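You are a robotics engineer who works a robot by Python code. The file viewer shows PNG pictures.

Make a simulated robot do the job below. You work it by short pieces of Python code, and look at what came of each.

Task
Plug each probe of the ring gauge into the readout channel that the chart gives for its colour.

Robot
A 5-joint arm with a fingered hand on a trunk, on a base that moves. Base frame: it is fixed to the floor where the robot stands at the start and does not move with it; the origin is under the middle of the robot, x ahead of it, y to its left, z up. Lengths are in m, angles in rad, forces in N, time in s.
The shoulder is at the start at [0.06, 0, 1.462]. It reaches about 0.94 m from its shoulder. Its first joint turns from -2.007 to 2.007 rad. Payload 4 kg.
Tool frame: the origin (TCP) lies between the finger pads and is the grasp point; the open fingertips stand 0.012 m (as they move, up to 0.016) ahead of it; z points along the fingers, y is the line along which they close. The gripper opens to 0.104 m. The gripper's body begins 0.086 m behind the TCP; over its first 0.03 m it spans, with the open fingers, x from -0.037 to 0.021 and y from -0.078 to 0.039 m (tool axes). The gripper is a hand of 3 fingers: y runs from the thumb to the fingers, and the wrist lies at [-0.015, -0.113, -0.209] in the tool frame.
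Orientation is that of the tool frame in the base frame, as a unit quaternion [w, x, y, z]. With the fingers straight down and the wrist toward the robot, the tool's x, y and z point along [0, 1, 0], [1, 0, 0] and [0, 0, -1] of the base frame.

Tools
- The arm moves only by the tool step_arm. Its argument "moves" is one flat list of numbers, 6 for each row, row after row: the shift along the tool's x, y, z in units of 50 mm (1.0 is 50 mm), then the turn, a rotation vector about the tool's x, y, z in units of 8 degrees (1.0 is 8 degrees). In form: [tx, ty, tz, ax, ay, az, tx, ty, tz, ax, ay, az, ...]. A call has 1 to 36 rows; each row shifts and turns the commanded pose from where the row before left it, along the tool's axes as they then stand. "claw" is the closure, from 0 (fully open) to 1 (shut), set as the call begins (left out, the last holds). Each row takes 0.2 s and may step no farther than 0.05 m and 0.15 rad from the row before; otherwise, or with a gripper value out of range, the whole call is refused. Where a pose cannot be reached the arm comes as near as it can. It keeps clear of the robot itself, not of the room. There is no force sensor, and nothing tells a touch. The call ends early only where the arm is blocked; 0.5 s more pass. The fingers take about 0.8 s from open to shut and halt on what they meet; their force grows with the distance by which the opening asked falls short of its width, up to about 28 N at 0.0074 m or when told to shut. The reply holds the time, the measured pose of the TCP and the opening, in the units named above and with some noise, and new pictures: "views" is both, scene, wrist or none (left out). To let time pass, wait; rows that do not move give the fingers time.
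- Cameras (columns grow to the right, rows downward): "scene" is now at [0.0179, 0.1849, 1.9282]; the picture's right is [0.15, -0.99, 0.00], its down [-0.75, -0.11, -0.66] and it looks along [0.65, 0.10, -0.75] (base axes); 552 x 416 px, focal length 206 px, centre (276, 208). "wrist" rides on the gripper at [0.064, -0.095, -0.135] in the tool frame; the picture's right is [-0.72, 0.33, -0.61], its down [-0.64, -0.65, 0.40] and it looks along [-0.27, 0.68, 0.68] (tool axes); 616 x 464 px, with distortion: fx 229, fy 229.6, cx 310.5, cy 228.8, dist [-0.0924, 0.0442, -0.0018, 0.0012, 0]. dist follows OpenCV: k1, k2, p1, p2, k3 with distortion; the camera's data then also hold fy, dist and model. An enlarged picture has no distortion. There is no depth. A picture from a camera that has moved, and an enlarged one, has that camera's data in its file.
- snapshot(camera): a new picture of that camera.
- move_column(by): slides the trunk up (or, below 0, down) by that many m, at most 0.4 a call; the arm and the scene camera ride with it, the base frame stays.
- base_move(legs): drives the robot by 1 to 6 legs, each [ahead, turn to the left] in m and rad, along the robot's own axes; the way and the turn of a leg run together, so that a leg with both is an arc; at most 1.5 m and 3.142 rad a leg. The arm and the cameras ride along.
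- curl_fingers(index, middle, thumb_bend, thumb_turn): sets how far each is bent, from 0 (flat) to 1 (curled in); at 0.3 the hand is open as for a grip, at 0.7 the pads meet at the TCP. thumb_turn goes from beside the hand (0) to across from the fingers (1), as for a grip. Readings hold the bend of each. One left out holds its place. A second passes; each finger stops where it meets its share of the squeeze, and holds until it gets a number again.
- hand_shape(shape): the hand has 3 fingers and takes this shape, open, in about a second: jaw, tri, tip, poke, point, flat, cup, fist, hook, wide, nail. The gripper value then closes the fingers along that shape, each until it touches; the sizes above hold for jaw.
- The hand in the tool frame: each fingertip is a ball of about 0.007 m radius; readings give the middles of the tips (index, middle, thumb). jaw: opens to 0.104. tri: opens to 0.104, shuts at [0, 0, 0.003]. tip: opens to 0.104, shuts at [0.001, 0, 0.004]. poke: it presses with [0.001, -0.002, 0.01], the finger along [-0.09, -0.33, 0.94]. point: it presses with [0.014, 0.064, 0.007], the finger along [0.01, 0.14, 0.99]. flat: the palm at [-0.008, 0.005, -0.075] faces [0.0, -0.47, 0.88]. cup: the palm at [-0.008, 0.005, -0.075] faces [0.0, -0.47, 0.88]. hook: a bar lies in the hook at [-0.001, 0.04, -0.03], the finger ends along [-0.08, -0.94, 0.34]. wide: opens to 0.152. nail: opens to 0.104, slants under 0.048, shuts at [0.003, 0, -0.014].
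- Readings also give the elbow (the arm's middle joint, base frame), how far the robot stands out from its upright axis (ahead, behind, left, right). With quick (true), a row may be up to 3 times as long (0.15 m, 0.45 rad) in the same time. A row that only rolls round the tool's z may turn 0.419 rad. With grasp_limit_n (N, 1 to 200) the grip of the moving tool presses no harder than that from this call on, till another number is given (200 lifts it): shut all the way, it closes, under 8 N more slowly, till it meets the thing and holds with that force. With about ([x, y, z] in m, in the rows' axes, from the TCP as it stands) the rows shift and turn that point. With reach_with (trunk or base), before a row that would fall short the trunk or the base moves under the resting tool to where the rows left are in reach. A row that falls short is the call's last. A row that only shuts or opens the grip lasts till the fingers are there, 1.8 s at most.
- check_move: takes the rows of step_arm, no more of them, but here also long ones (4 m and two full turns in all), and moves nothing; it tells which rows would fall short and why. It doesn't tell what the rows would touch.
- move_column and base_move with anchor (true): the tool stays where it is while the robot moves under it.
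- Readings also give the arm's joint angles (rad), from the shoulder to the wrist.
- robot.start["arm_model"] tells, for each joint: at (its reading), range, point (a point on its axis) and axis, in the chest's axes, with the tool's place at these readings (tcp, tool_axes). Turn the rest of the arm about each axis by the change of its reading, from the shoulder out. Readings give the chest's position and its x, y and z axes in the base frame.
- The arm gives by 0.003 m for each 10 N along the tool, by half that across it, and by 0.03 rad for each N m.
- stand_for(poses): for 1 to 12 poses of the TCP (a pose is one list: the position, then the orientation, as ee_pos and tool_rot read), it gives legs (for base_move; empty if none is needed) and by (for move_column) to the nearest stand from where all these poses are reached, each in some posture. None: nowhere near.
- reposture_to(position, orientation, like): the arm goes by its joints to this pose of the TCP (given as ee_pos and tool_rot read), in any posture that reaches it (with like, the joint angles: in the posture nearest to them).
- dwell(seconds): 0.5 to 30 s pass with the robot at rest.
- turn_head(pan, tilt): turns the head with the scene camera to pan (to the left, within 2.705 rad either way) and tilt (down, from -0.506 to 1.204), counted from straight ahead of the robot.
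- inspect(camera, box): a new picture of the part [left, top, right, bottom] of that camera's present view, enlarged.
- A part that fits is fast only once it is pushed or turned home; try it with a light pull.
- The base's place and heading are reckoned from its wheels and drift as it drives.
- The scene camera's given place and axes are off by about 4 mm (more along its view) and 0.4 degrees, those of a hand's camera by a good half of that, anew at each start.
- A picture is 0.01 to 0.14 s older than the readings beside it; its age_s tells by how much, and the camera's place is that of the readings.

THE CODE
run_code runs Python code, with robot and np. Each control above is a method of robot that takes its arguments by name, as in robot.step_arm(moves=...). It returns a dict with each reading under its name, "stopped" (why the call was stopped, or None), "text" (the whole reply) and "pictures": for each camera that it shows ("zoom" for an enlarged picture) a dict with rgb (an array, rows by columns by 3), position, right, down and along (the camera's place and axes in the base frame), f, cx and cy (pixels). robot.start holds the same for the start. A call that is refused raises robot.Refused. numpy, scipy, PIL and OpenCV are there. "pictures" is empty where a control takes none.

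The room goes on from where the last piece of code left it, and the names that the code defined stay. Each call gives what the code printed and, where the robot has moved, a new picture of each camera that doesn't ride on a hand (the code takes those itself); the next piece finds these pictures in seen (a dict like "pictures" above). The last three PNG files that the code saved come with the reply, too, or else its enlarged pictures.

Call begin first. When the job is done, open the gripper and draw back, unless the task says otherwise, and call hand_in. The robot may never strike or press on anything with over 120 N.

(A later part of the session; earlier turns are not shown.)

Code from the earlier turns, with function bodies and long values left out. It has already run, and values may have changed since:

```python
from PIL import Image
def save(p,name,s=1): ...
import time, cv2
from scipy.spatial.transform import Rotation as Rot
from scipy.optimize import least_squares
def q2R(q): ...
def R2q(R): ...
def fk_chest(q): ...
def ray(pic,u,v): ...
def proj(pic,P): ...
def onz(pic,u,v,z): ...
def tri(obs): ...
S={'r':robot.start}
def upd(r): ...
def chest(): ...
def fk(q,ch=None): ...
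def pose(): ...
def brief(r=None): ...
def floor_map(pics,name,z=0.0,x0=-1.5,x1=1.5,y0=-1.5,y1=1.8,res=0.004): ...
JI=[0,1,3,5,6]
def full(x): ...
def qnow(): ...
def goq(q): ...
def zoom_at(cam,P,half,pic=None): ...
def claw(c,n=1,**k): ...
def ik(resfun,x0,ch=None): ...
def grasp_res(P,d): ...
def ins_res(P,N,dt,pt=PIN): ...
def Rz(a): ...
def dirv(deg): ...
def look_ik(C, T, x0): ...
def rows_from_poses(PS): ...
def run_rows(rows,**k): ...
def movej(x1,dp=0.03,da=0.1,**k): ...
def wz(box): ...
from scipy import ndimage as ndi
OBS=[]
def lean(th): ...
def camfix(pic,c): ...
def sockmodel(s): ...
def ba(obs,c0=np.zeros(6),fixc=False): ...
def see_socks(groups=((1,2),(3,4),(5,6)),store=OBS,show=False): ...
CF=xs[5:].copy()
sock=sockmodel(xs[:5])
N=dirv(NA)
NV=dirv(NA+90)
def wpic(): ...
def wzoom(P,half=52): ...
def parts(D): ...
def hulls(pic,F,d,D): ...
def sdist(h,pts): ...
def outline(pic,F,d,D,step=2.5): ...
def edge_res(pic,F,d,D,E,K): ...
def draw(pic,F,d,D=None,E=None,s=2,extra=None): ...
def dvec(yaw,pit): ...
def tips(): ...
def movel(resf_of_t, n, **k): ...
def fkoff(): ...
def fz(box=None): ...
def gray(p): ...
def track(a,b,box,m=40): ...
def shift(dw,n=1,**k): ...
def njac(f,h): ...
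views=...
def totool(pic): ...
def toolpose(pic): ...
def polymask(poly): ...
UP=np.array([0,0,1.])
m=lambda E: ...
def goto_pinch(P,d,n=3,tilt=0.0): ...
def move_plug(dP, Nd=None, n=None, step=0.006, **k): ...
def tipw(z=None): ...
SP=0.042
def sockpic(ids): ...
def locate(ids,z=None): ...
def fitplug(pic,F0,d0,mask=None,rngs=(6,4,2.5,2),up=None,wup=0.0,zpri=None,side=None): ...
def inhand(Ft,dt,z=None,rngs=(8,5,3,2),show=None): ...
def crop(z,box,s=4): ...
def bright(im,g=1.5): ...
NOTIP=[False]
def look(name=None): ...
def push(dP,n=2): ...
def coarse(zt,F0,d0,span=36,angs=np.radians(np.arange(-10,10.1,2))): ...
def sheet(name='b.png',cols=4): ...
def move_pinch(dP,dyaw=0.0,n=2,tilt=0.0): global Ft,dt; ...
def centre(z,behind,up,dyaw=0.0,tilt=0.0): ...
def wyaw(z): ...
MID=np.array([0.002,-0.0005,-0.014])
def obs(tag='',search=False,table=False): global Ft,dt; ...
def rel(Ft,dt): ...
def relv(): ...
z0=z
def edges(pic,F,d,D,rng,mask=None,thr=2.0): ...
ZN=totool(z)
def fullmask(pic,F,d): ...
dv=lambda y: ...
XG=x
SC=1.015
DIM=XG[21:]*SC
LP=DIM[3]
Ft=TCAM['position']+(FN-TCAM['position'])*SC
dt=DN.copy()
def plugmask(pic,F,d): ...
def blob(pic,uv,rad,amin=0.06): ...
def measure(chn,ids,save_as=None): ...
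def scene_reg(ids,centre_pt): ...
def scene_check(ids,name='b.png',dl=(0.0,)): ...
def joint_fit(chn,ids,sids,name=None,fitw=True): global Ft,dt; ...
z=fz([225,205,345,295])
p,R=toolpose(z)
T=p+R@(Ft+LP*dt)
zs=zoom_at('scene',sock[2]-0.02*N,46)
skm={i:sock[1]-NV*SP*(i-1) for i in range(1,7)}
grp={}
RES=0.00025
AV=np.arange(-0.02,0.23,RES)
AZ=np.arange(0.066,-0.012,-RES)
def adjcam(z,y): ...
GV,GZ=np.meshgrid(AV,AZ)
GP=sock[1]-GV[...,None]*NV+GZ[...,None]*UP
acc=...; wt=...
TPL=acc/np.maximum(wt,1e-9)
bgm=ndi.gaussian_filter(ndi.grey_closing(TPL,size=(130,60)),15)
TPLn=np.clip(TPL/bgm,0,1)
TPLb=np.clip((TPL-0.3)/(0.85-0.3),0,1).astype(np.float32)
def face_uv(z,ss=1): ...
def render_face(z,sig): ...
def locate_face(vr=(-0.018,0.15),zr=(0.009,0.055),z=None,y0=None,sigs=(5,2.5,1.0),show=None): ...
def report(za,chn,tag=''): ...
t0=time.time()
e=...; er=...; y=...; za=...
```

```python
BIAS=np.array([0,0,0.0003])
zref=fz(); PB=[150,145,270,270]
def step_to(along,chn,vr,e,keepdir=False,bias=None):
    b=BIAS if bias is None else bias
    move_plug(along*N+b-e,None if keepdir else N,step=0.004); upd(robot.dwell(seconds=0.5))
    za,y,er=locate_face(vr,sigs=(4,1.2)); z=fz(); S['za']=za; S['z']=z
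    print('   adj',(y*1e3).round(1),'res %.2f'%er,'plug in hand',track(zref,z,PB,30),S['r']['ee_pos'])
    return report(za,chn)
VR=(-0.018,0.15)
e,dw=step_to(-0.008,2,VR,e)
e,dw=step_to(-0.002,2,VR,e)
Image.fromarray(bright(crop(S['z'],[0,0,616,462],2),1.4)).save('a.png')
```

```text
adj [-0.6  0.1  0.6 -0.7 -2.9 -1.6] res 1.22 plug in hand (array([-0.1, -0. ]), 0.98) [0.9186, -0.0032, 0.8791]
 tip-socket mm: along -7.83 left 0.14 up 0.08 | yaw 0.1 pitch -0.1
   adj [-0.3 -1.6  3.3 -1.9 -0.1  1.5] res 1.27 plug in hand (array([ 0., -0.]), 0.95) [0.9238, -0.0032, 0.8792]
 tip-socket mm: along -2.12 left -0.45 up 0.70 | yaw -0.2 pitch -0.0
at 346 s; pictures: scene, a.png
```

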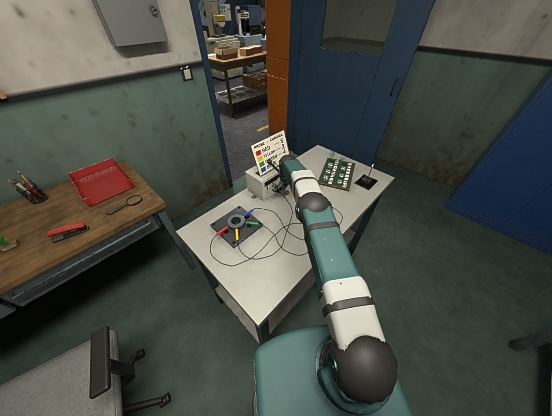

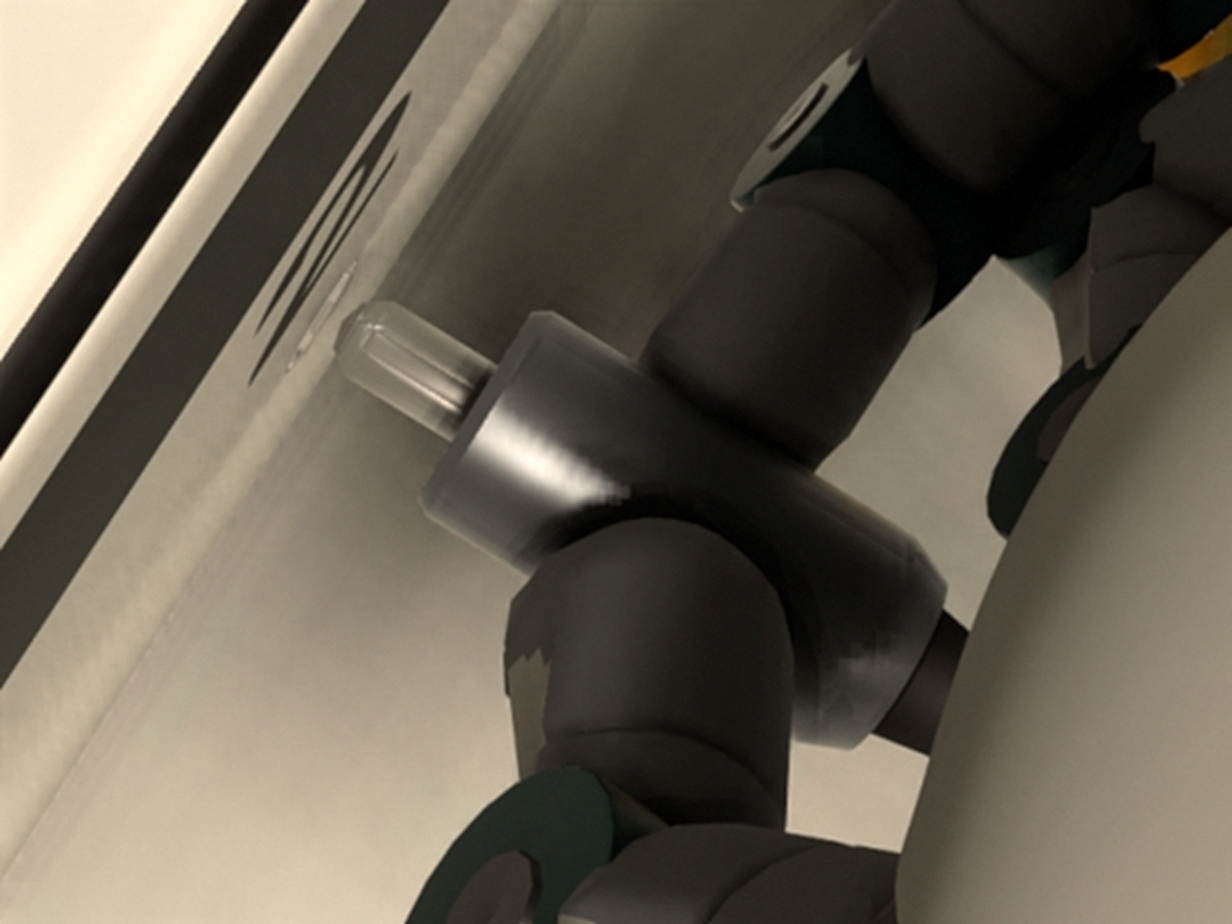

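```python
ims=[]
def snap(box=[100,70,520,430]):
    z=fz(); ims.append(bright(crop(z,box,1.5),1.4)); return z
move_plug(-0.0015*N+BIAS-e,None,n=1)
push(0.0025*N); z=snap(); print(track(zref,z,[225,150,330,300],30),track(zref,z,[330,60,470,190],30))
push(0.002*N); z=snap(); print(track(zref,z,[225,150,330,300],30),track(zref,z,[330,60,470,190],30))
sheet(cols=2)
```

```text
[0.9258, -0.003, 0.8783] 0.0073
(array([1.9, 1.2]), 0.98) (array([-0.4, -0.4]), 0.99)
[0.9292, -0.0029, 0.8789] 0.0073
(array([2.7, 6.7]), 0.98) (array([-0.1, -0.2]), 0.99)
at 349 s; pictures: scene, b.png
```

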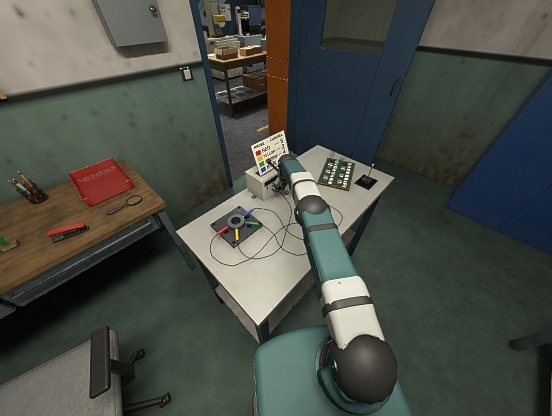

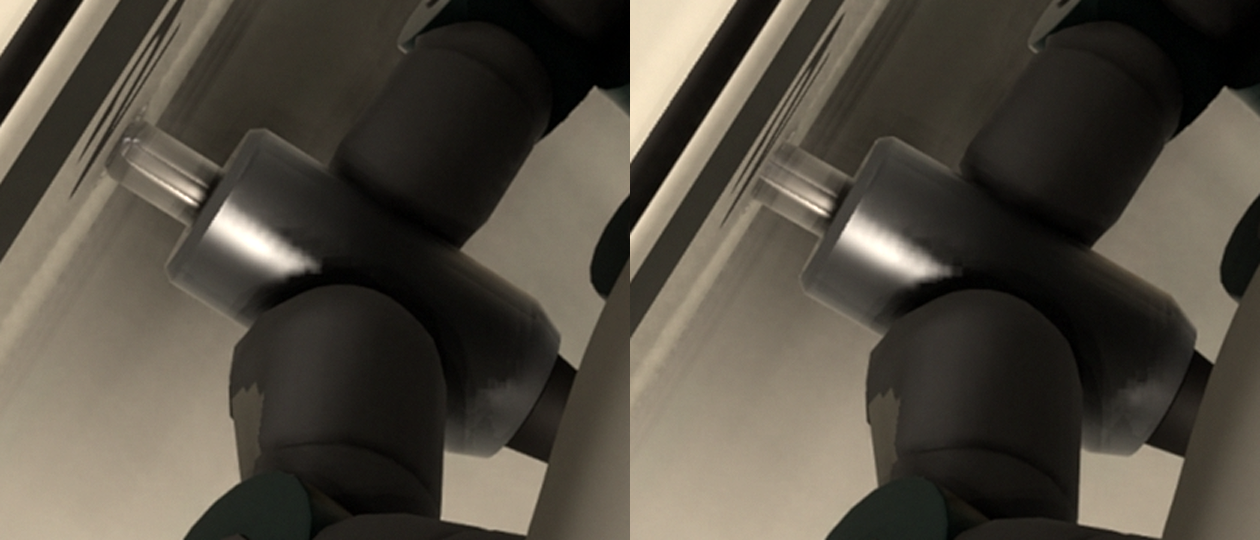

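```python
ims=[]
push(0.002*N+0.0003*NV); z=snap(); print(track(zref,z,[225,150,330,300],30),track(zref,z,[330,60,470,190],30))
sheet('a.png',cols=1)
NOTIP[0]=-0.003; F0_,d0_=Ft.copy(),dt.copy(); zt=totool(z); F_,d_,E,er=fitplug(zt,Ft,dt,plugmask(zt,Ft,dt)); print(rel(F_,d_),er); NOTIP[0]=False
```

```text
[0.93, -0.0024, 0.8785] 0.0073
(array([5.6, 6.9]), 0.97) (array([0.2, 0.2]), 0.99)
behind 15.8 side -1.3 up -5.2 lean 13.3 yaw -1.2 0.18083947635105346
at 350 s; pictures: scene, a.png
```

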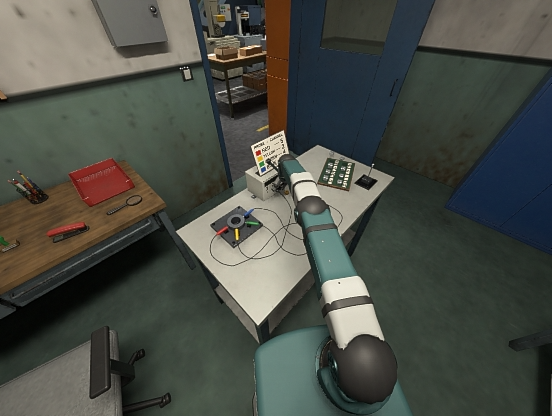

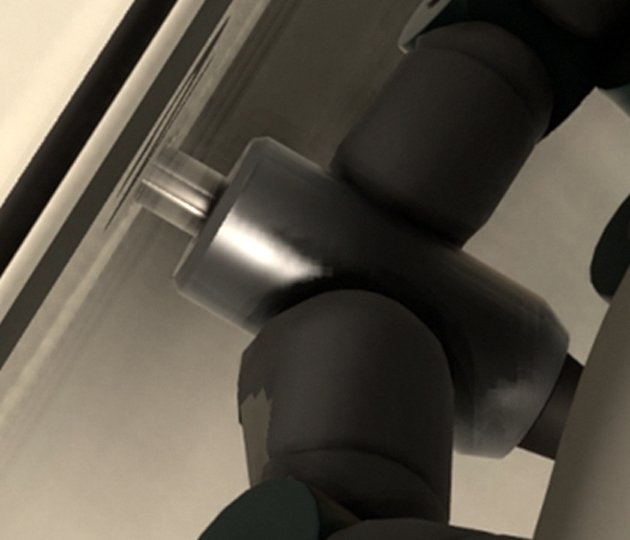

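```python
def scene_ideal(chn,depth,sids,name='b.png',pitches=(0,3,6)):
    zs=scene_reg(sids,skm[chn]-0.02*N); c=proj(zs,skm[chn]-0.025*N)[0]; box=[int(c[0])-45,int(c[1])-35,int(c[0])+45,int(c[1])+35]; s=6
    raw=bright(crop(zs,box,s),1.7); out=[raw]
    for pt in pitches:
        d_=N*np.cos(np.radians(pt))+UP*np.sin(np.radians(pt)); F_=skm[chn]-(LP-depth)*d_; im=raw.copy()
        for q in outline(zs,F_,d_,DIM,1.2)[0]: cv2.circle(im,(int((q[0]-box[0]+.5)*s),int((q[1]-box[1]+.5)*s)),1,(0,255,0),-1)
        out.append(im)
    while len(out)%2: out.append(np.zeros_like(raw))
    Image.fromarray(np.vstack([np.hstack(out[i:i+2]) for i in range(0,len(out),2)])).save(name); return zs
zs=scene_ideal(2,0.003,[1]); save(zs,'a.png',2)
```

```text
scene reg [1] [5.5 0.9] [ 1.   1.1  0.2  1.3 -1.7  2.3] [-0. -0.]
at 350 s; pictures: b.png, a.png
```

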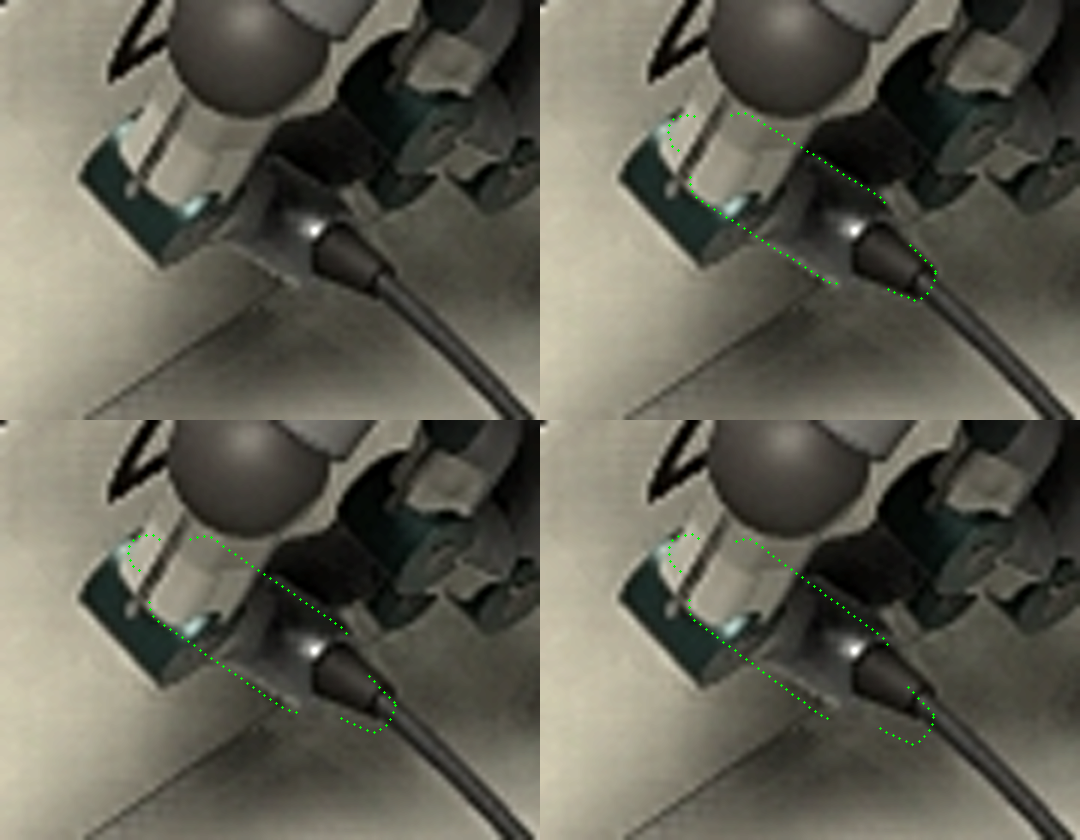

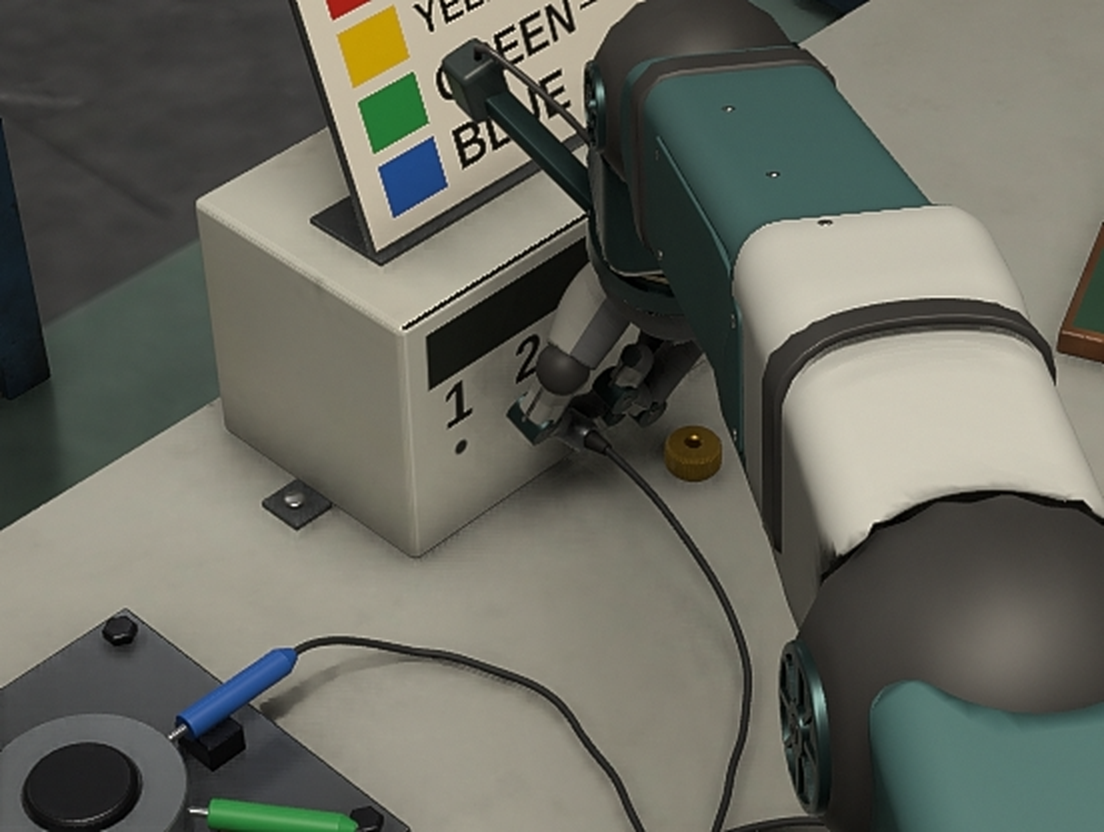

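```python
ims=[]
for dd in (0.002,0.002,0.002,0.004):
    push(-dd*N); z=snap(); print(track(zref,z,[225,150,330,300],30),track(zref,z,[330,60,470,190],30),track(zref,z,[250,300,400,420],30))
sheet(cols=2); zt=totool(z); F_,d_,E,er=fitplug(zt,Ft,dt,plugmask(zt,Ft,dt)); print(rel(F_,d_),er)
```

```text
[0.9283, -0.0019, 0.8793] 0.0066
(array([ 1.2, -0.4]), 0.98) (array([-4.6, -2.6]), 0.98) (array([-0.4, -1. ]), 0.99)
[0.9287, -0.0017, 0.8788] 0.0062
(array([-3.7, -4.7]), 0.97) (array([-6.1, -2.1]), 0.98) (array([-6.4, -5.2]), 0.98)
[0.9258, -0.002, 0.8778] 0.0062
(array([-1.8, -2.6]), 0.97) (array([-5.7, -1.8]), 0.98) (array([-4.2, -3.5]), 0.99)
[0.9212, -0.0021, 0.8793] 0.0062
(array([-2.4, -1.8]), 0.98) (array([-5.7, -1.8]), 0.98) (array([-4.1, -3.2]), 0.99)
behind 17.3 side -1.8 up -5.2 lean 12.2 yaw 1.5 0.25373777887124227
at 355 s; pictures: scene, b.png
```

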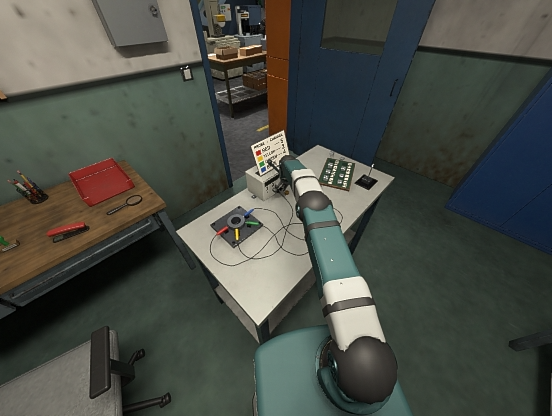

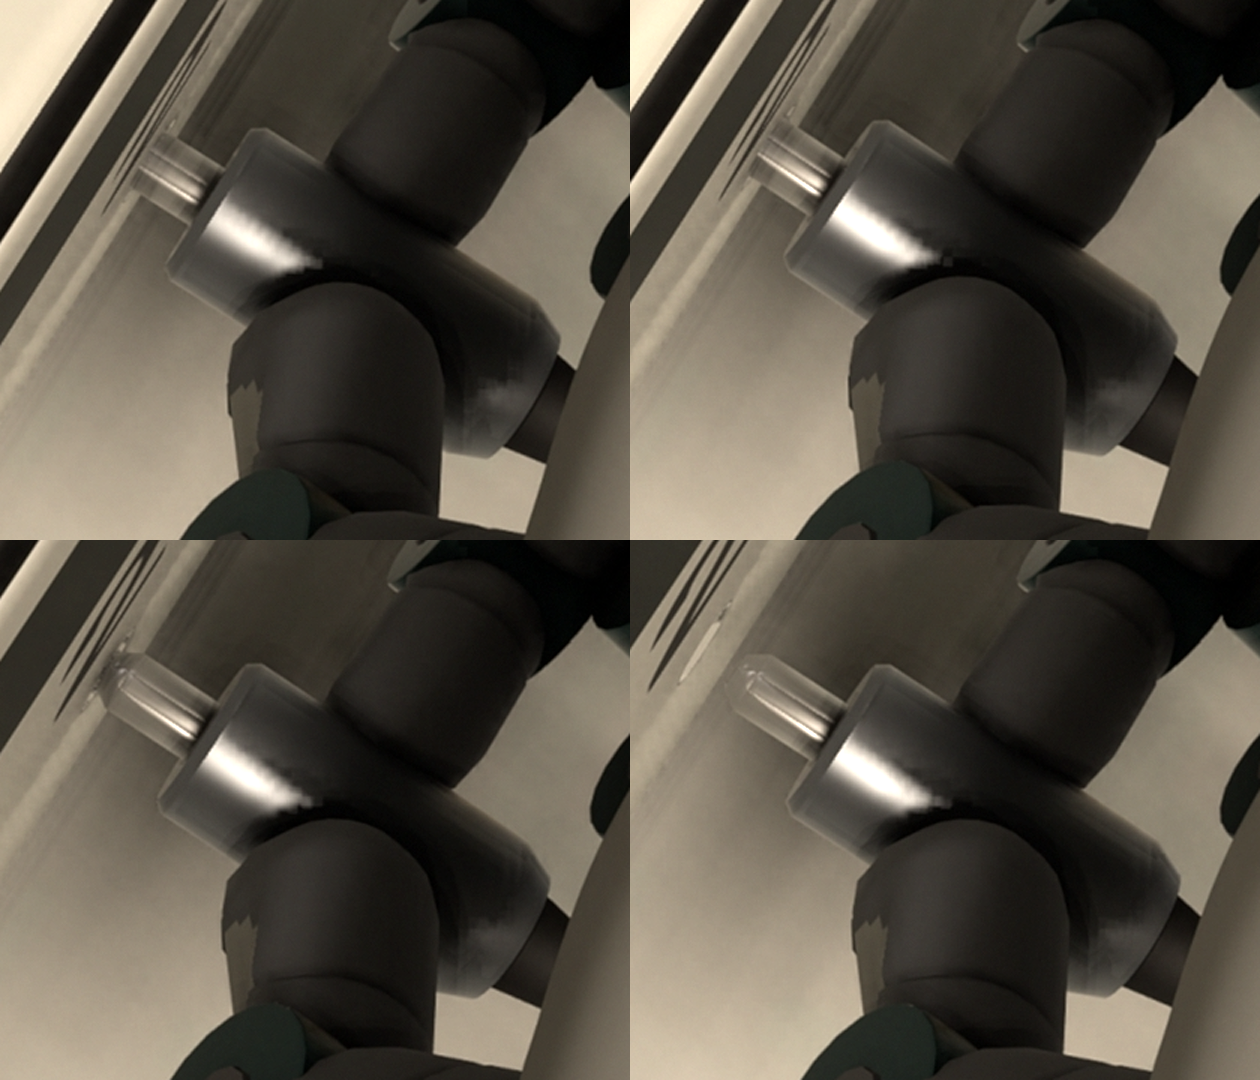

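```python
Ft_old,dt_old=Ft.copy(),dt.copy(); Ft,dt=F_,d_
def locate(ids=None,z=None):
    za,y,er=locate_face(VR,sigs=(4,1.2)); return za,y,'face',er,skm
push(-0.010*N,3)
za=locate()[0]; report(za,2,'new pose'); Fs,ds=Ft,dt; Ft,dt=Ft_old,dt_old; report(za,2,'old pose'); Ft,dt=Fs,ds
e,dw=joint_fit(2,None,[1,2],'a.png')
push(-0.03*N,6)
e,dw=joint_fit(2,None,[1,2,3],'b.png'); Fs,ds=Ft,dt; Ft,dt=Ft_old,dt_old; report(S['za'],2,'old pose'); Ft,dt=Fs,ds
```

```text
[0.9107, -0.0032, 0.8788] 0.0062
new pose tip-socket mm: along -14.87 left 1.07 up 1.79 | yaw -0.8 pitch 5.9
old pose tip-socket mm: along -15.26 left 1.02 up -0.19 | yaw -0.4 pitch -0.0
scene reg [1, 2] [5.4 0.9] [ 1.1  1.3  0.6  2.3 -2.2  0.8] [-0.02 -0.01  0.02  0.01]
joint behind 17.5 side -2.4 up -4.4 lean 12.8 yaw 2.0 scale -0.0091 n 162 30 res 0.27 0.11
  found face adj 1.05 | tip-socket mm: along -14.73 left 1.21 up 2.46 | yaw -0.9 pitch 5.1
[0.8823, -0.0071, 0.8792] 0.0062
scene reg [1, 2, 3] [5.2 1. ] [ 0.8  1.8  0.9  1.9 -2.2  0.8] [-0.02 -0.01  0.    0.01  0.01 -0.  ]
joint behind 17.5 side -2.5 up -4.2 lean 13.0 yaw 1.9 scale -0.0108 n 162 31 res 0.32 0.1
  found face adj 0.73 | tip-socket mm: along -43.88 left 0.98 up 2.58 | yaw -0.9 pitch 5.2
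old pose tip-socket mm: along -44.36 left 0.71 up -0.16 | yaw -0.6 pitch 0.1
at 359 s; pictures: scene, a.png, b.png
```

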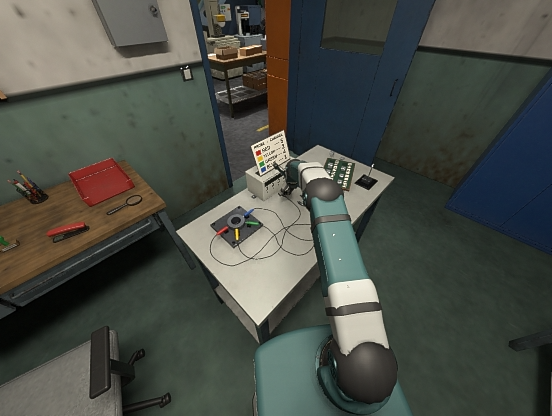

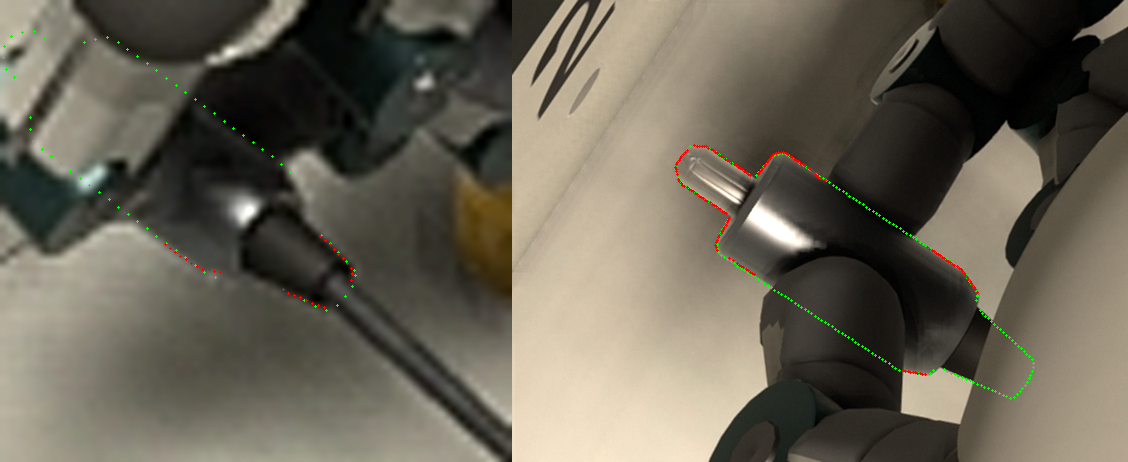

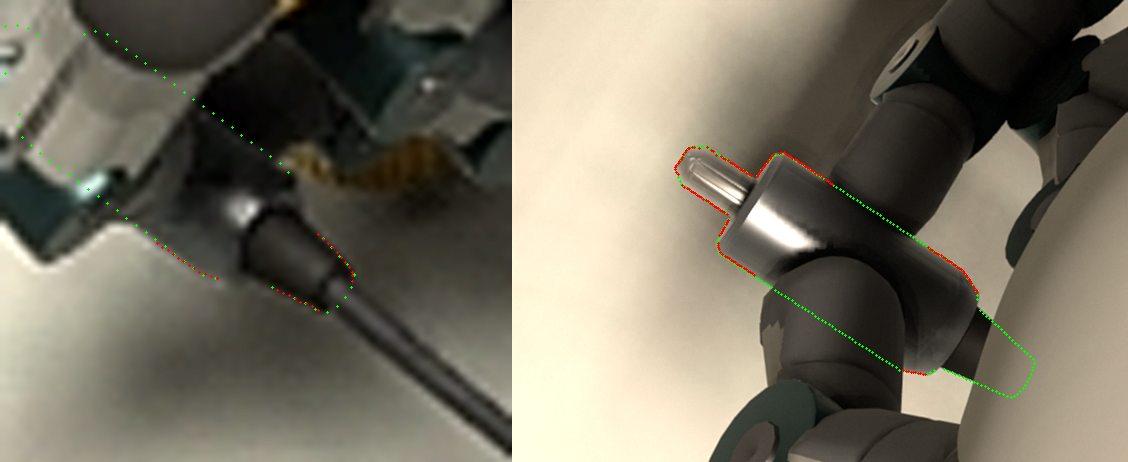

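```python
zt0=totool(z0); p,R=toolpose(z0); d_=R.T@dirv(31.5); F_=MID+0.0177*d_-0.0071*(R.T@UP)
F_,d_=coarse(zt0,F_,d_)
allm=lambda E:(E[:,0]<445)
for mk in (allm,plugmask(zt0,F_,d_)):
    F1,d1,E,er=fitplug(zt0,F_,d_,mk,rngs=(6,4,3,2,2)); print(rel(F1,d1),er,len(E),'world pitch',np.degrees(np.arcsin((R@d1)[2])),(p+R@F1))
Image.fromarray(bright(draw(zt0,F1,d1,E=E,s=3)[300:1200,400:1500],1.3)).save('a.png')
for pic,m,x0 in zip([v[0] for v in views],[v[1] for v in views],XG[:16].reshape(4,4)):
    F1,d1,E,er=fitplug(pic,pic['position']+(x0[:3]-pic['position'])*SC,dvec(x0[3],0),m,rngs=(3,2,2)); print('pitch',np.degrees(np.arcsin(d1[2])).round(2),F1,er)
```

```text
behind 16.9 side 2.7 up -10.5 lean 16.7 yaw 3.1 0.2580894646407135 240 world pitch 2.214725372298247 [0.8449 0.0451 0.8461]
behind 17.5 side 2.1 up -9.5 lean 19.6 yaw 4.8 0.22401611543845235 181 world pitch -0.6302981586248716 [0.8448 0.0451 0.8462]
pitch 0.18 [0.8402 0.045  0.8456] 0.12318616020188955
pitch -0.27 [0.8351 0.0632 0.8465] 0.08884868101029753
pitch 0.55 [0.8372 0.061  0.8415] 0.2877643222334427
pitch 0.19 [0.8389 0.0454 0.8476] 0.06688809687376818
at 359 s; pictures: a.png
```

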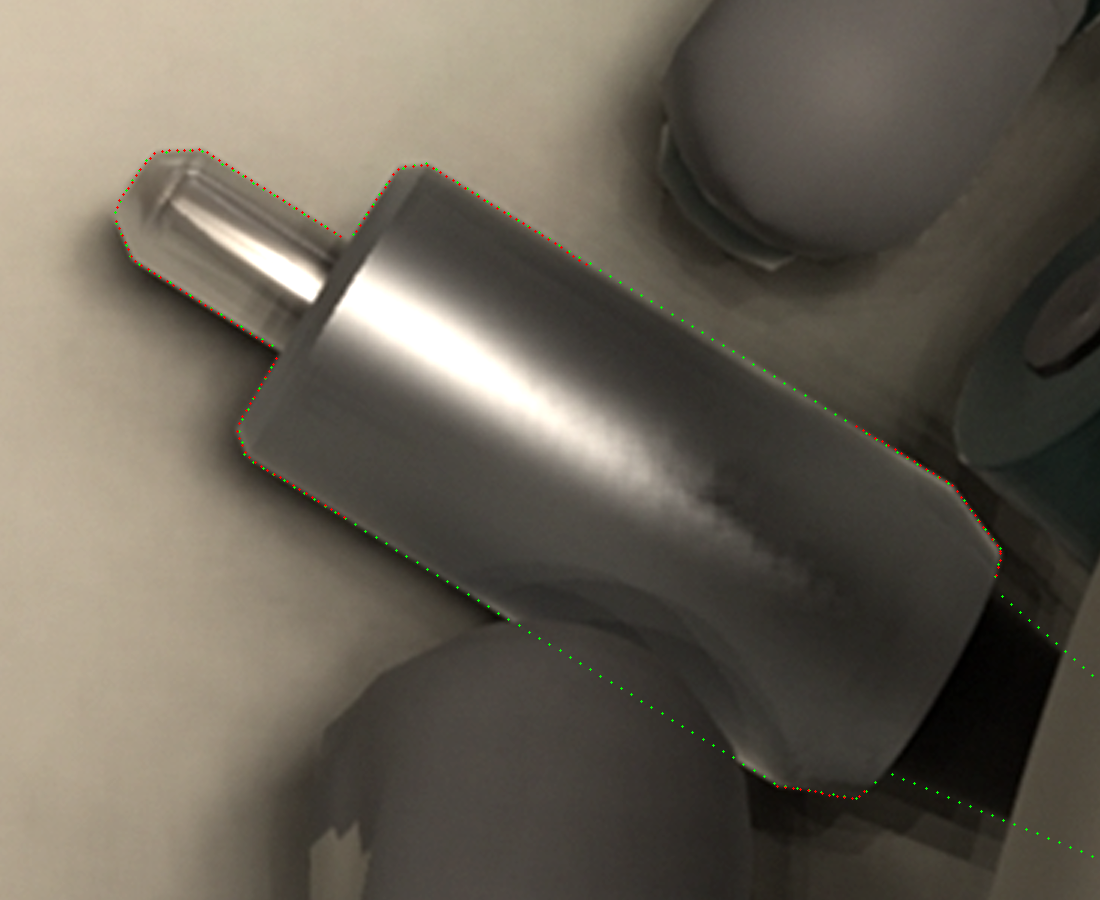

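```python
RING=[0.0,0.0]   # offsets of the two rings along the axis, calibrated on a level plug
def ring_pts(pic,F,d,k,D,angs):
    s,r=[(-D[8]+RING[0],D[0]),(-D[1]+RING[1],D[7])][k]; c=F+s*d; v=pic['position']-c; a=v-(v@d)*d; a/=np.linalg.norm(a); b=np.cross(d,a)
    return proj(pic,c+r*(np.outer(np.cos(angs),a)+np.outer(np.sin(angs),b)))
RA=np.radians(np.linspace(-65,65,40))
def ring_edges(pic,F,d,D,rng):
    g=ndi.spline_filter(ndi.gaussian_filter(pic['rgb'].astype(float).mean(2),0.7)); aa=proj(pic,np.array([F,F-0.03*d])); ax=aa[1]-aa[0]; ax/=np.linalg.norm(ax); tn=np.array([-ax[1],ax[0]]); out=[]
    for k in (0,1):
        P=ring_pts(pic,F,d,k,D,RA); t=np.arange(-rng,rng+0.01,0.1); X=P[:,None,:]+ax*t[None,:,None]
        I=np.mean([ndi.map_coordinates(g,[X[...,1]+j*tn[1],X[...,0]+j*tn[0]],order=3,mode='mirror',prefilter=False) for j in (-1,0,1)],0)
        G=np.gradient(np.log(np.maximum(I,0)+8),0.1,axis=1)*(1 if k==0 else -1); j=G.argmax(1); ok=(G.max(1)>0.035)&(j>0)&(j<len(t)-1)
        out.append((X[np.arange(len(P)),j],ok,ax))
    return out
def ring_res(pic,F,d,D,RE):
    return [((E-ring_pts(pic,F,d,k,D,RA))@ax)[ok] for k,(E,ok,ax) in enumerate(RE)]
rob=lambda r,c:np.sign(r)*np.sqrt(2*c*c*np.log1p(r*r/c/c))
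def fit2(zt,F0,d0,up=None,rngs=(5,3,2.5,2),show=None):
    a=np.cross(d0,[0,1,0]); a/=np.linalg.norm(a); b=np.cross(d0,a); dv=lambda y:(d0+y[3]*a+y[4]*b)/np.linalg.norm(d0+y[3]*a+y[4]*b)
    y=np.r_[F0,0,0]; h=np.r_[[2e-5]*3,5e-4,5e-4]
    for rng in rngs:
        Ew=edges(zt,y[:3],dv(y),DIM,rng,plugmask(zt,y[:3],dv(y))); RE=ring_edges(zt,y[:3],dv(y),DIM,rng+1)
        def f(y):
            r=[rob(edge_res(zt,y[:3],dv(y),DIM,*Ew),0.5)]+[1.5*rob(q,0.5) for q in ring_res(zt,y[:3],dv(y),DIM,RE)]
            if up is not None: r.append([2000*(dv(y)@up)])
            return np.concatenate(r)
        y=least_squares(f,y,jac=njac(f,h),x_scale=h*50,max_nfev=30).x
    rr=ring_res(zt,y[:3],dv(y),DIM,RE); info='ring n %d %d med %.2f %.2f, edge %.2f'%(len(rr[0]),len(rr[1]),np.median(rr[0]) if len(rr[0]) else 0,np.median(rr[1]) if len(rr[1]) else 0,np.median(np.abs(edge_res(zt,y[:3],dv(y),DIM,*Ew))))
    if show is not None:
        im=draw(dict(zt,rgb=bright(zt['rgb'],1.6)),y[:3],dv(y),s=2)
        for k,(E,ok,ax) in enumerate(RE):
            for q in E[ok]: cv2.circle(im,(int((q[0]+.5)*2),int((q[1]+.5)*2)),1,(255,0,0),-1)
            for q in ring_pts(zt,y[:3],dv(y),k,DIM,RA[::2]): cv2.circle(im,(int((q[0]+.5)*2),int((q[1]+.5)*2)),1,(0,128,255),-1)
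        show.append(im[200:800,280:1040])
    return y[:3],dv(y),info,rr
sh=[]; p,R=toolpose(z0)
Fa,da,info,rr=fit2(zt0,F_,d_,up=R.T@UP); print('level forced',rel(Fa,da),info)
Fa,da,info,rr=fit2(zt0,Fa,da,show=sh); print('level free',rel(Fa,da),info,'pitch',np.degrees(np.arcsin((R@da)[2])))
Fa,da,info,rr=fit2(ZN,Ft_old,dt_old,show=sh); print('just gripped',rel(Fa,da),info)
Fa,da,info,rr=fit2(totool(zref),Ft_old,dt_old,show=sh); print('before trial',rel(Fa,da),info)
Fa,da,info,rr=fit2(totool(fz()),Ft,dt,show=sh); print('after trial',rel(Fa,da),info)
Image.fromarray(np.vstack([np.hstack(sh[:2]),np.hstack(sh[2:])])).save('a.png')
```

```text
level forced behind 17.3 side 2.0 up -9.4 lean 18.9 yaw 4.3 ring n 14 40 med 0.15 0.10, edge 0.28
level free behind 17.3 side 2.0 up -9.3 lean 18.7 yaw 4.2 ring n 14 40 med 0.04 0.10, edge 0.28 pitch 0.24922528007181832
just gripped behind 17.2 side -2.2 up -3.8 lean 19.2 yaw 2.9 ring n 16 40 med 0.05 -0.00, edge 0.19
before trial behind 17.2 side -2.2 up -4.2 lean 17.4 yaw 3.8 ring n 14 26 med -0.10 -0.01, edge 0.23
after trial behind 17.6 side -2.3 up -4.6 lean 14.3 yaw 3.1 ring n 15 26 med -0.15 -0.02, edge 0.22
at 359 s; pictures: a.png
```

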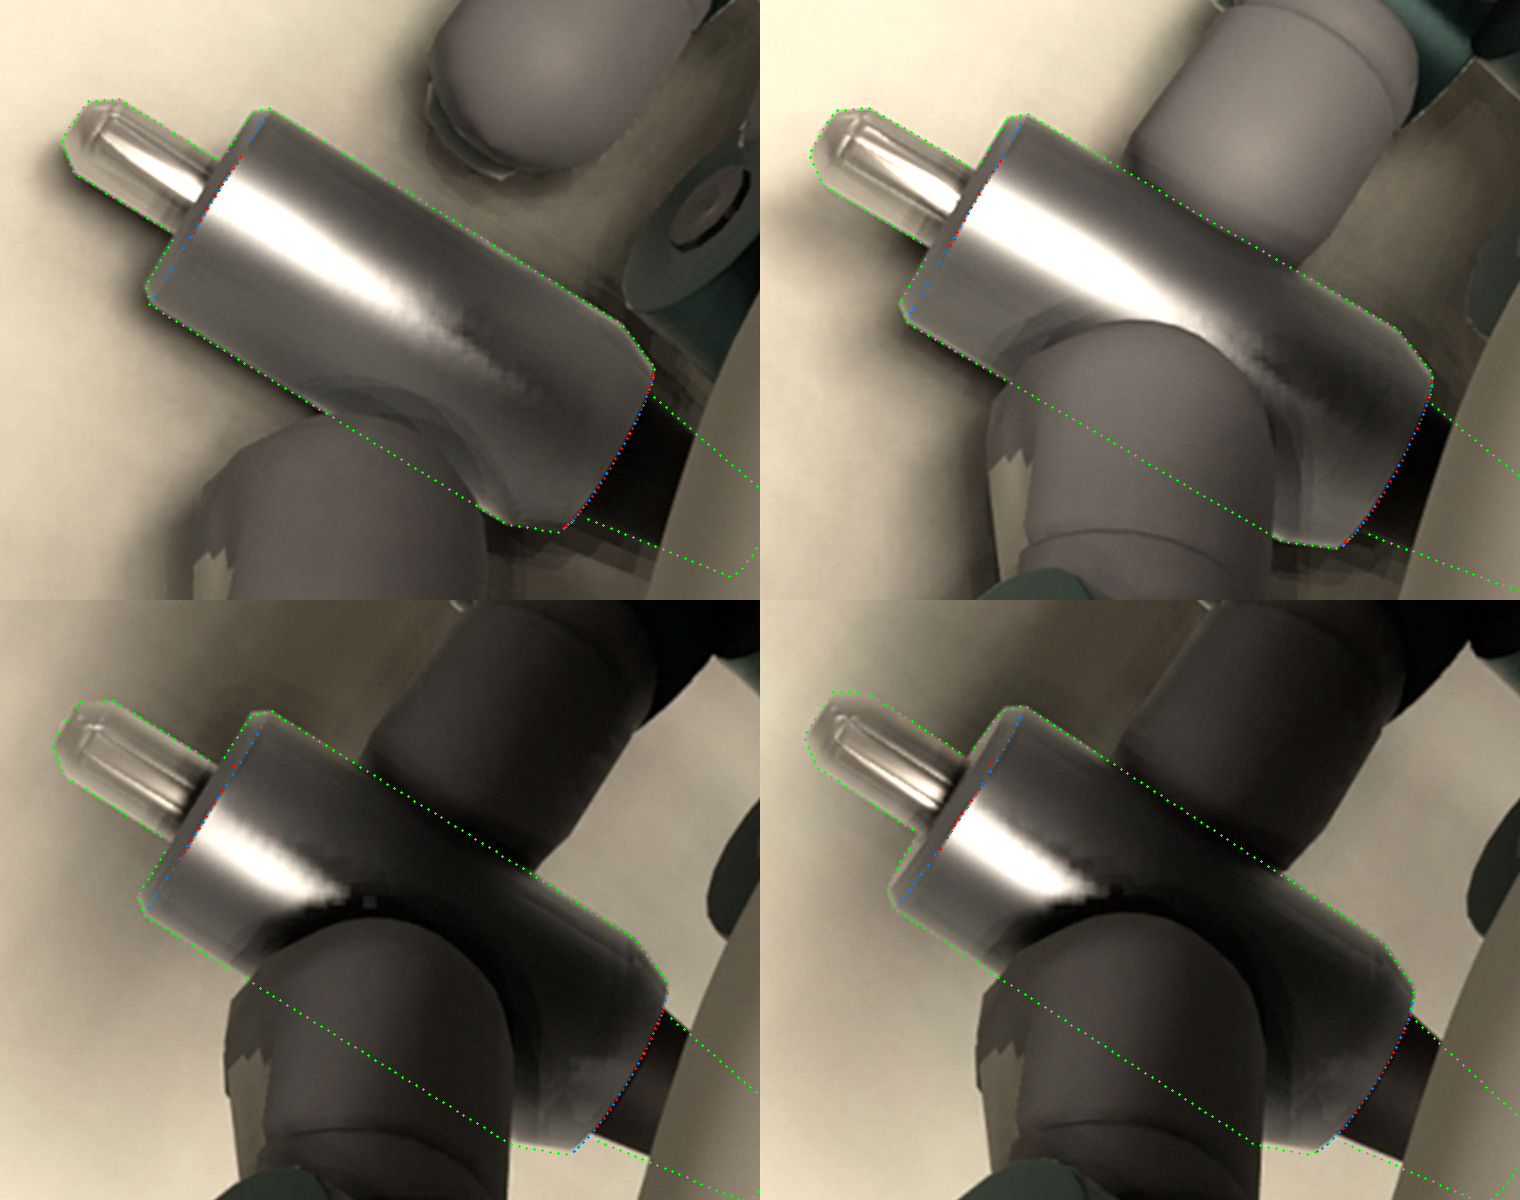

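```python
Ft,dt=Fa,da
def obs(tag='',search=False,table=False):
    global Ft,dt
    z=fz(); zt=totool(z); p,R=toolpose(z)
    if table: dt=dt-(R.T@UP)*(dt@(R.T@UP)); dt/=np.linalg.norm(dt)
    if search or table: Ft,dt=coarse(zt,Ft,dt)
    Ft,dt,info,rr=fit2(zt,Ft,dt,up=R.T@UP if table else None)
    print(tag,S['r']['time_s'],S['r']['gripper_width'],S['r']['ee_pos'],rel(Ft,dt),'|',info); ims.append(bright(draw(zt,Ft,dt,s=1)[70:430,100:520],1.3)); return z
ims=[]
G=np.array([0.785,0.040,0.848])
goto_pinch(G+[0,0,0.03],dirv(33),20); z=obs('over')
save(wpic(),'a.png',1.5); zs=zoom_at('scene',G,60); save(zs,'b.png',2)
```

```text
over 363.2 0.0056 [0.7869, 0.0427, 0.8639] behind 17.1 side -1.9 up -5.0 lean 16.1 yaw 0.8 | ring n 19 40 med 0.04 -0.02, edge 0.16
at 363 s; pictures: scene, a.png, b.png
```

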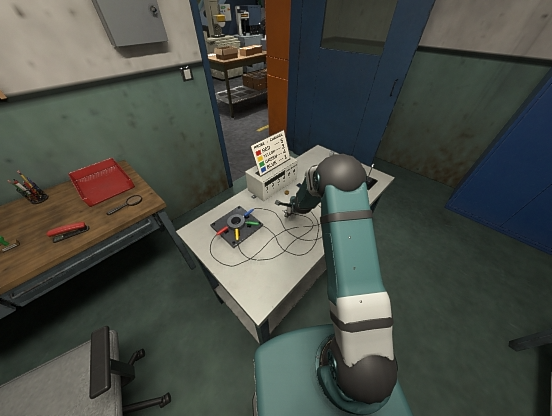

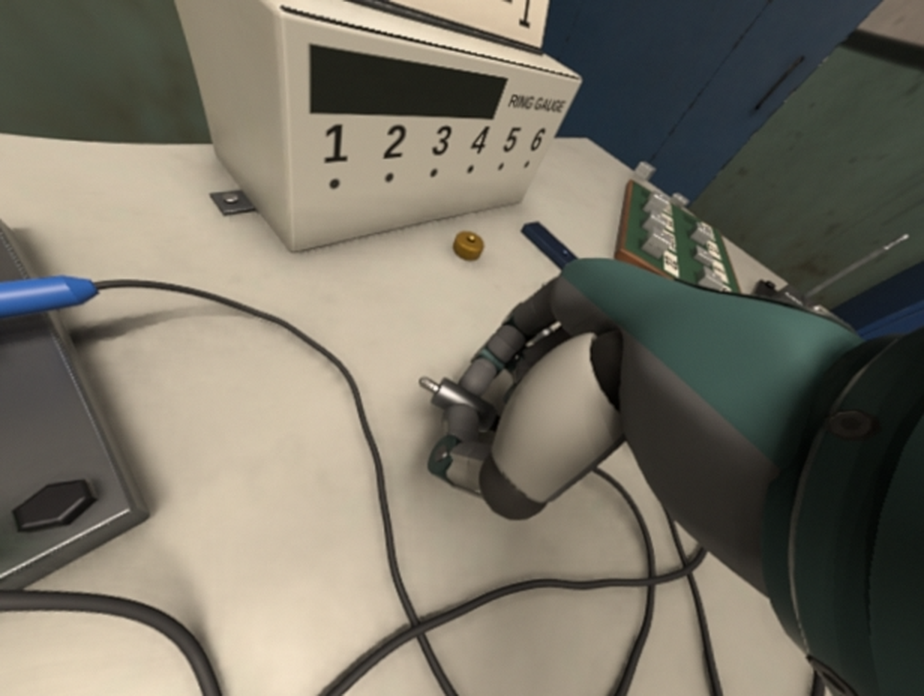

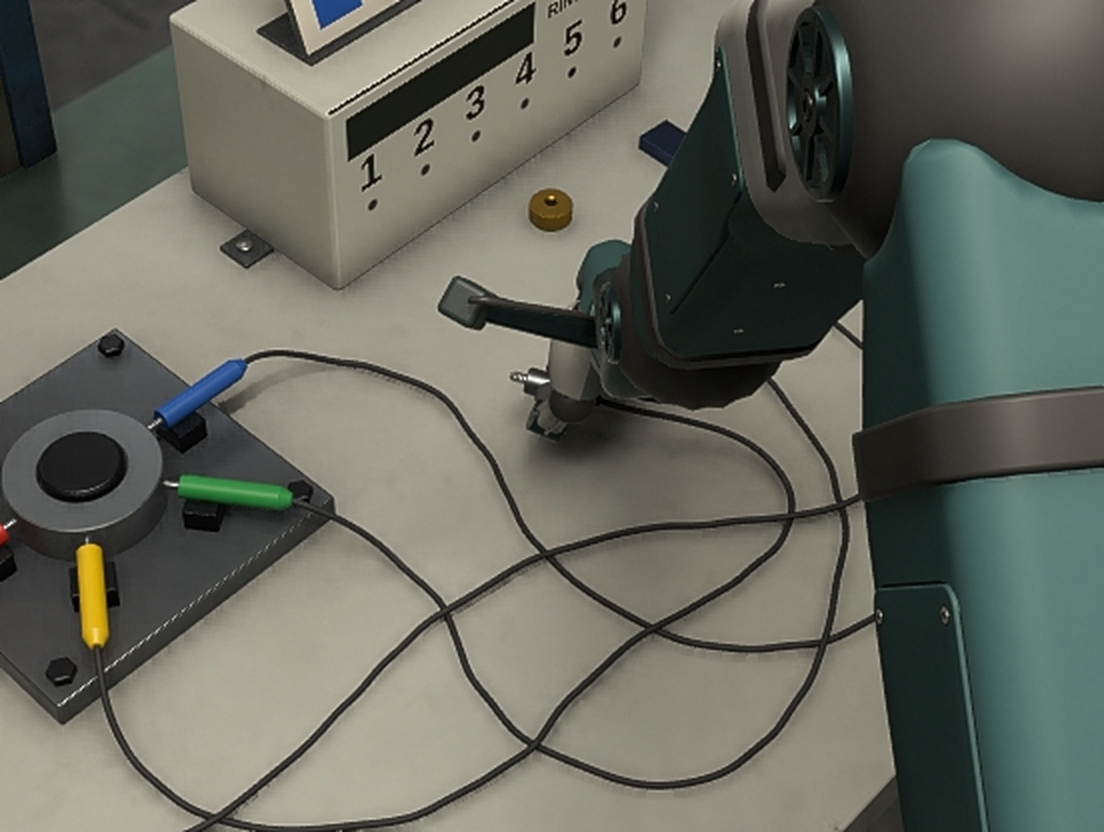

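```python
ims=[]
p,R=toolpose(z); h=(p+R@(Ft-0.017*dt))[2]; print('axis height',h)
shift([0,0,-(h-0.8465)+0.003],5); z=obs('low'); p,R=toolpose(z); h=(p+R@(Ft-0.017*dt))[2]; print('axis height',h)
shift([0,0,-(h-0.8465)],2); z=obs('down')
claw(0.76,3,grasp_limit_n=200); upd(robot.dwell(seconds=0.5)); z=obs('open',table=True); wyaw(z); p,R=toolpose(z); YP=(p+R@Ft,R@dt)
shift([0,0,0.05],5)
x,e=ik(grasp_res(np.array([0.77,-0.14,0.92]),dirv(15)),qnow()[JI]); print(x,e); movej(x); upd(robot.dwell(seconds=0.5))
w=wpic(); save(w,'a.png',1.5); sheet()
```

```text
axis height 0.8738895624134227
low 364.6 0.0056 [0.7866, 0.0417, 0.8403] behind 17.1 side -1.9 up -5.0 lean 16.3 yaw 0.6 | ring n 16 40 med -0.10 0.10, edge 0.13
axis height 0.8494171059526635
down 365.2 0.0056 [0.787, 0.0408, 0.8377] behind 17.3 side -1.9 up -5.0 lean 18.4 yaw 1.0 | ring n 15 39 med -0.10 0.10, edge 0.13
open 367.1 0.0252 [0.7874, 0.0418, 0.8366] behind 17.5 side 0.6 up -4.3 lean 20.2 yaw 0.2 | ring n 16 36 med 0.09 0.11, edge 0.18
   plug front [0.7984 0.0481 0.8485] yaw 32.9 hand yaw 33.1
[0.2586 0.8896 1.4475 0.0392 0.6684] 5.271270736254538e-10
movej n 7 zmin 0.887 qerr [ 0.001  0.004 -0.008  0.01  -0.001]
at 371 s; pictures: scene, a.png, b.png
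```

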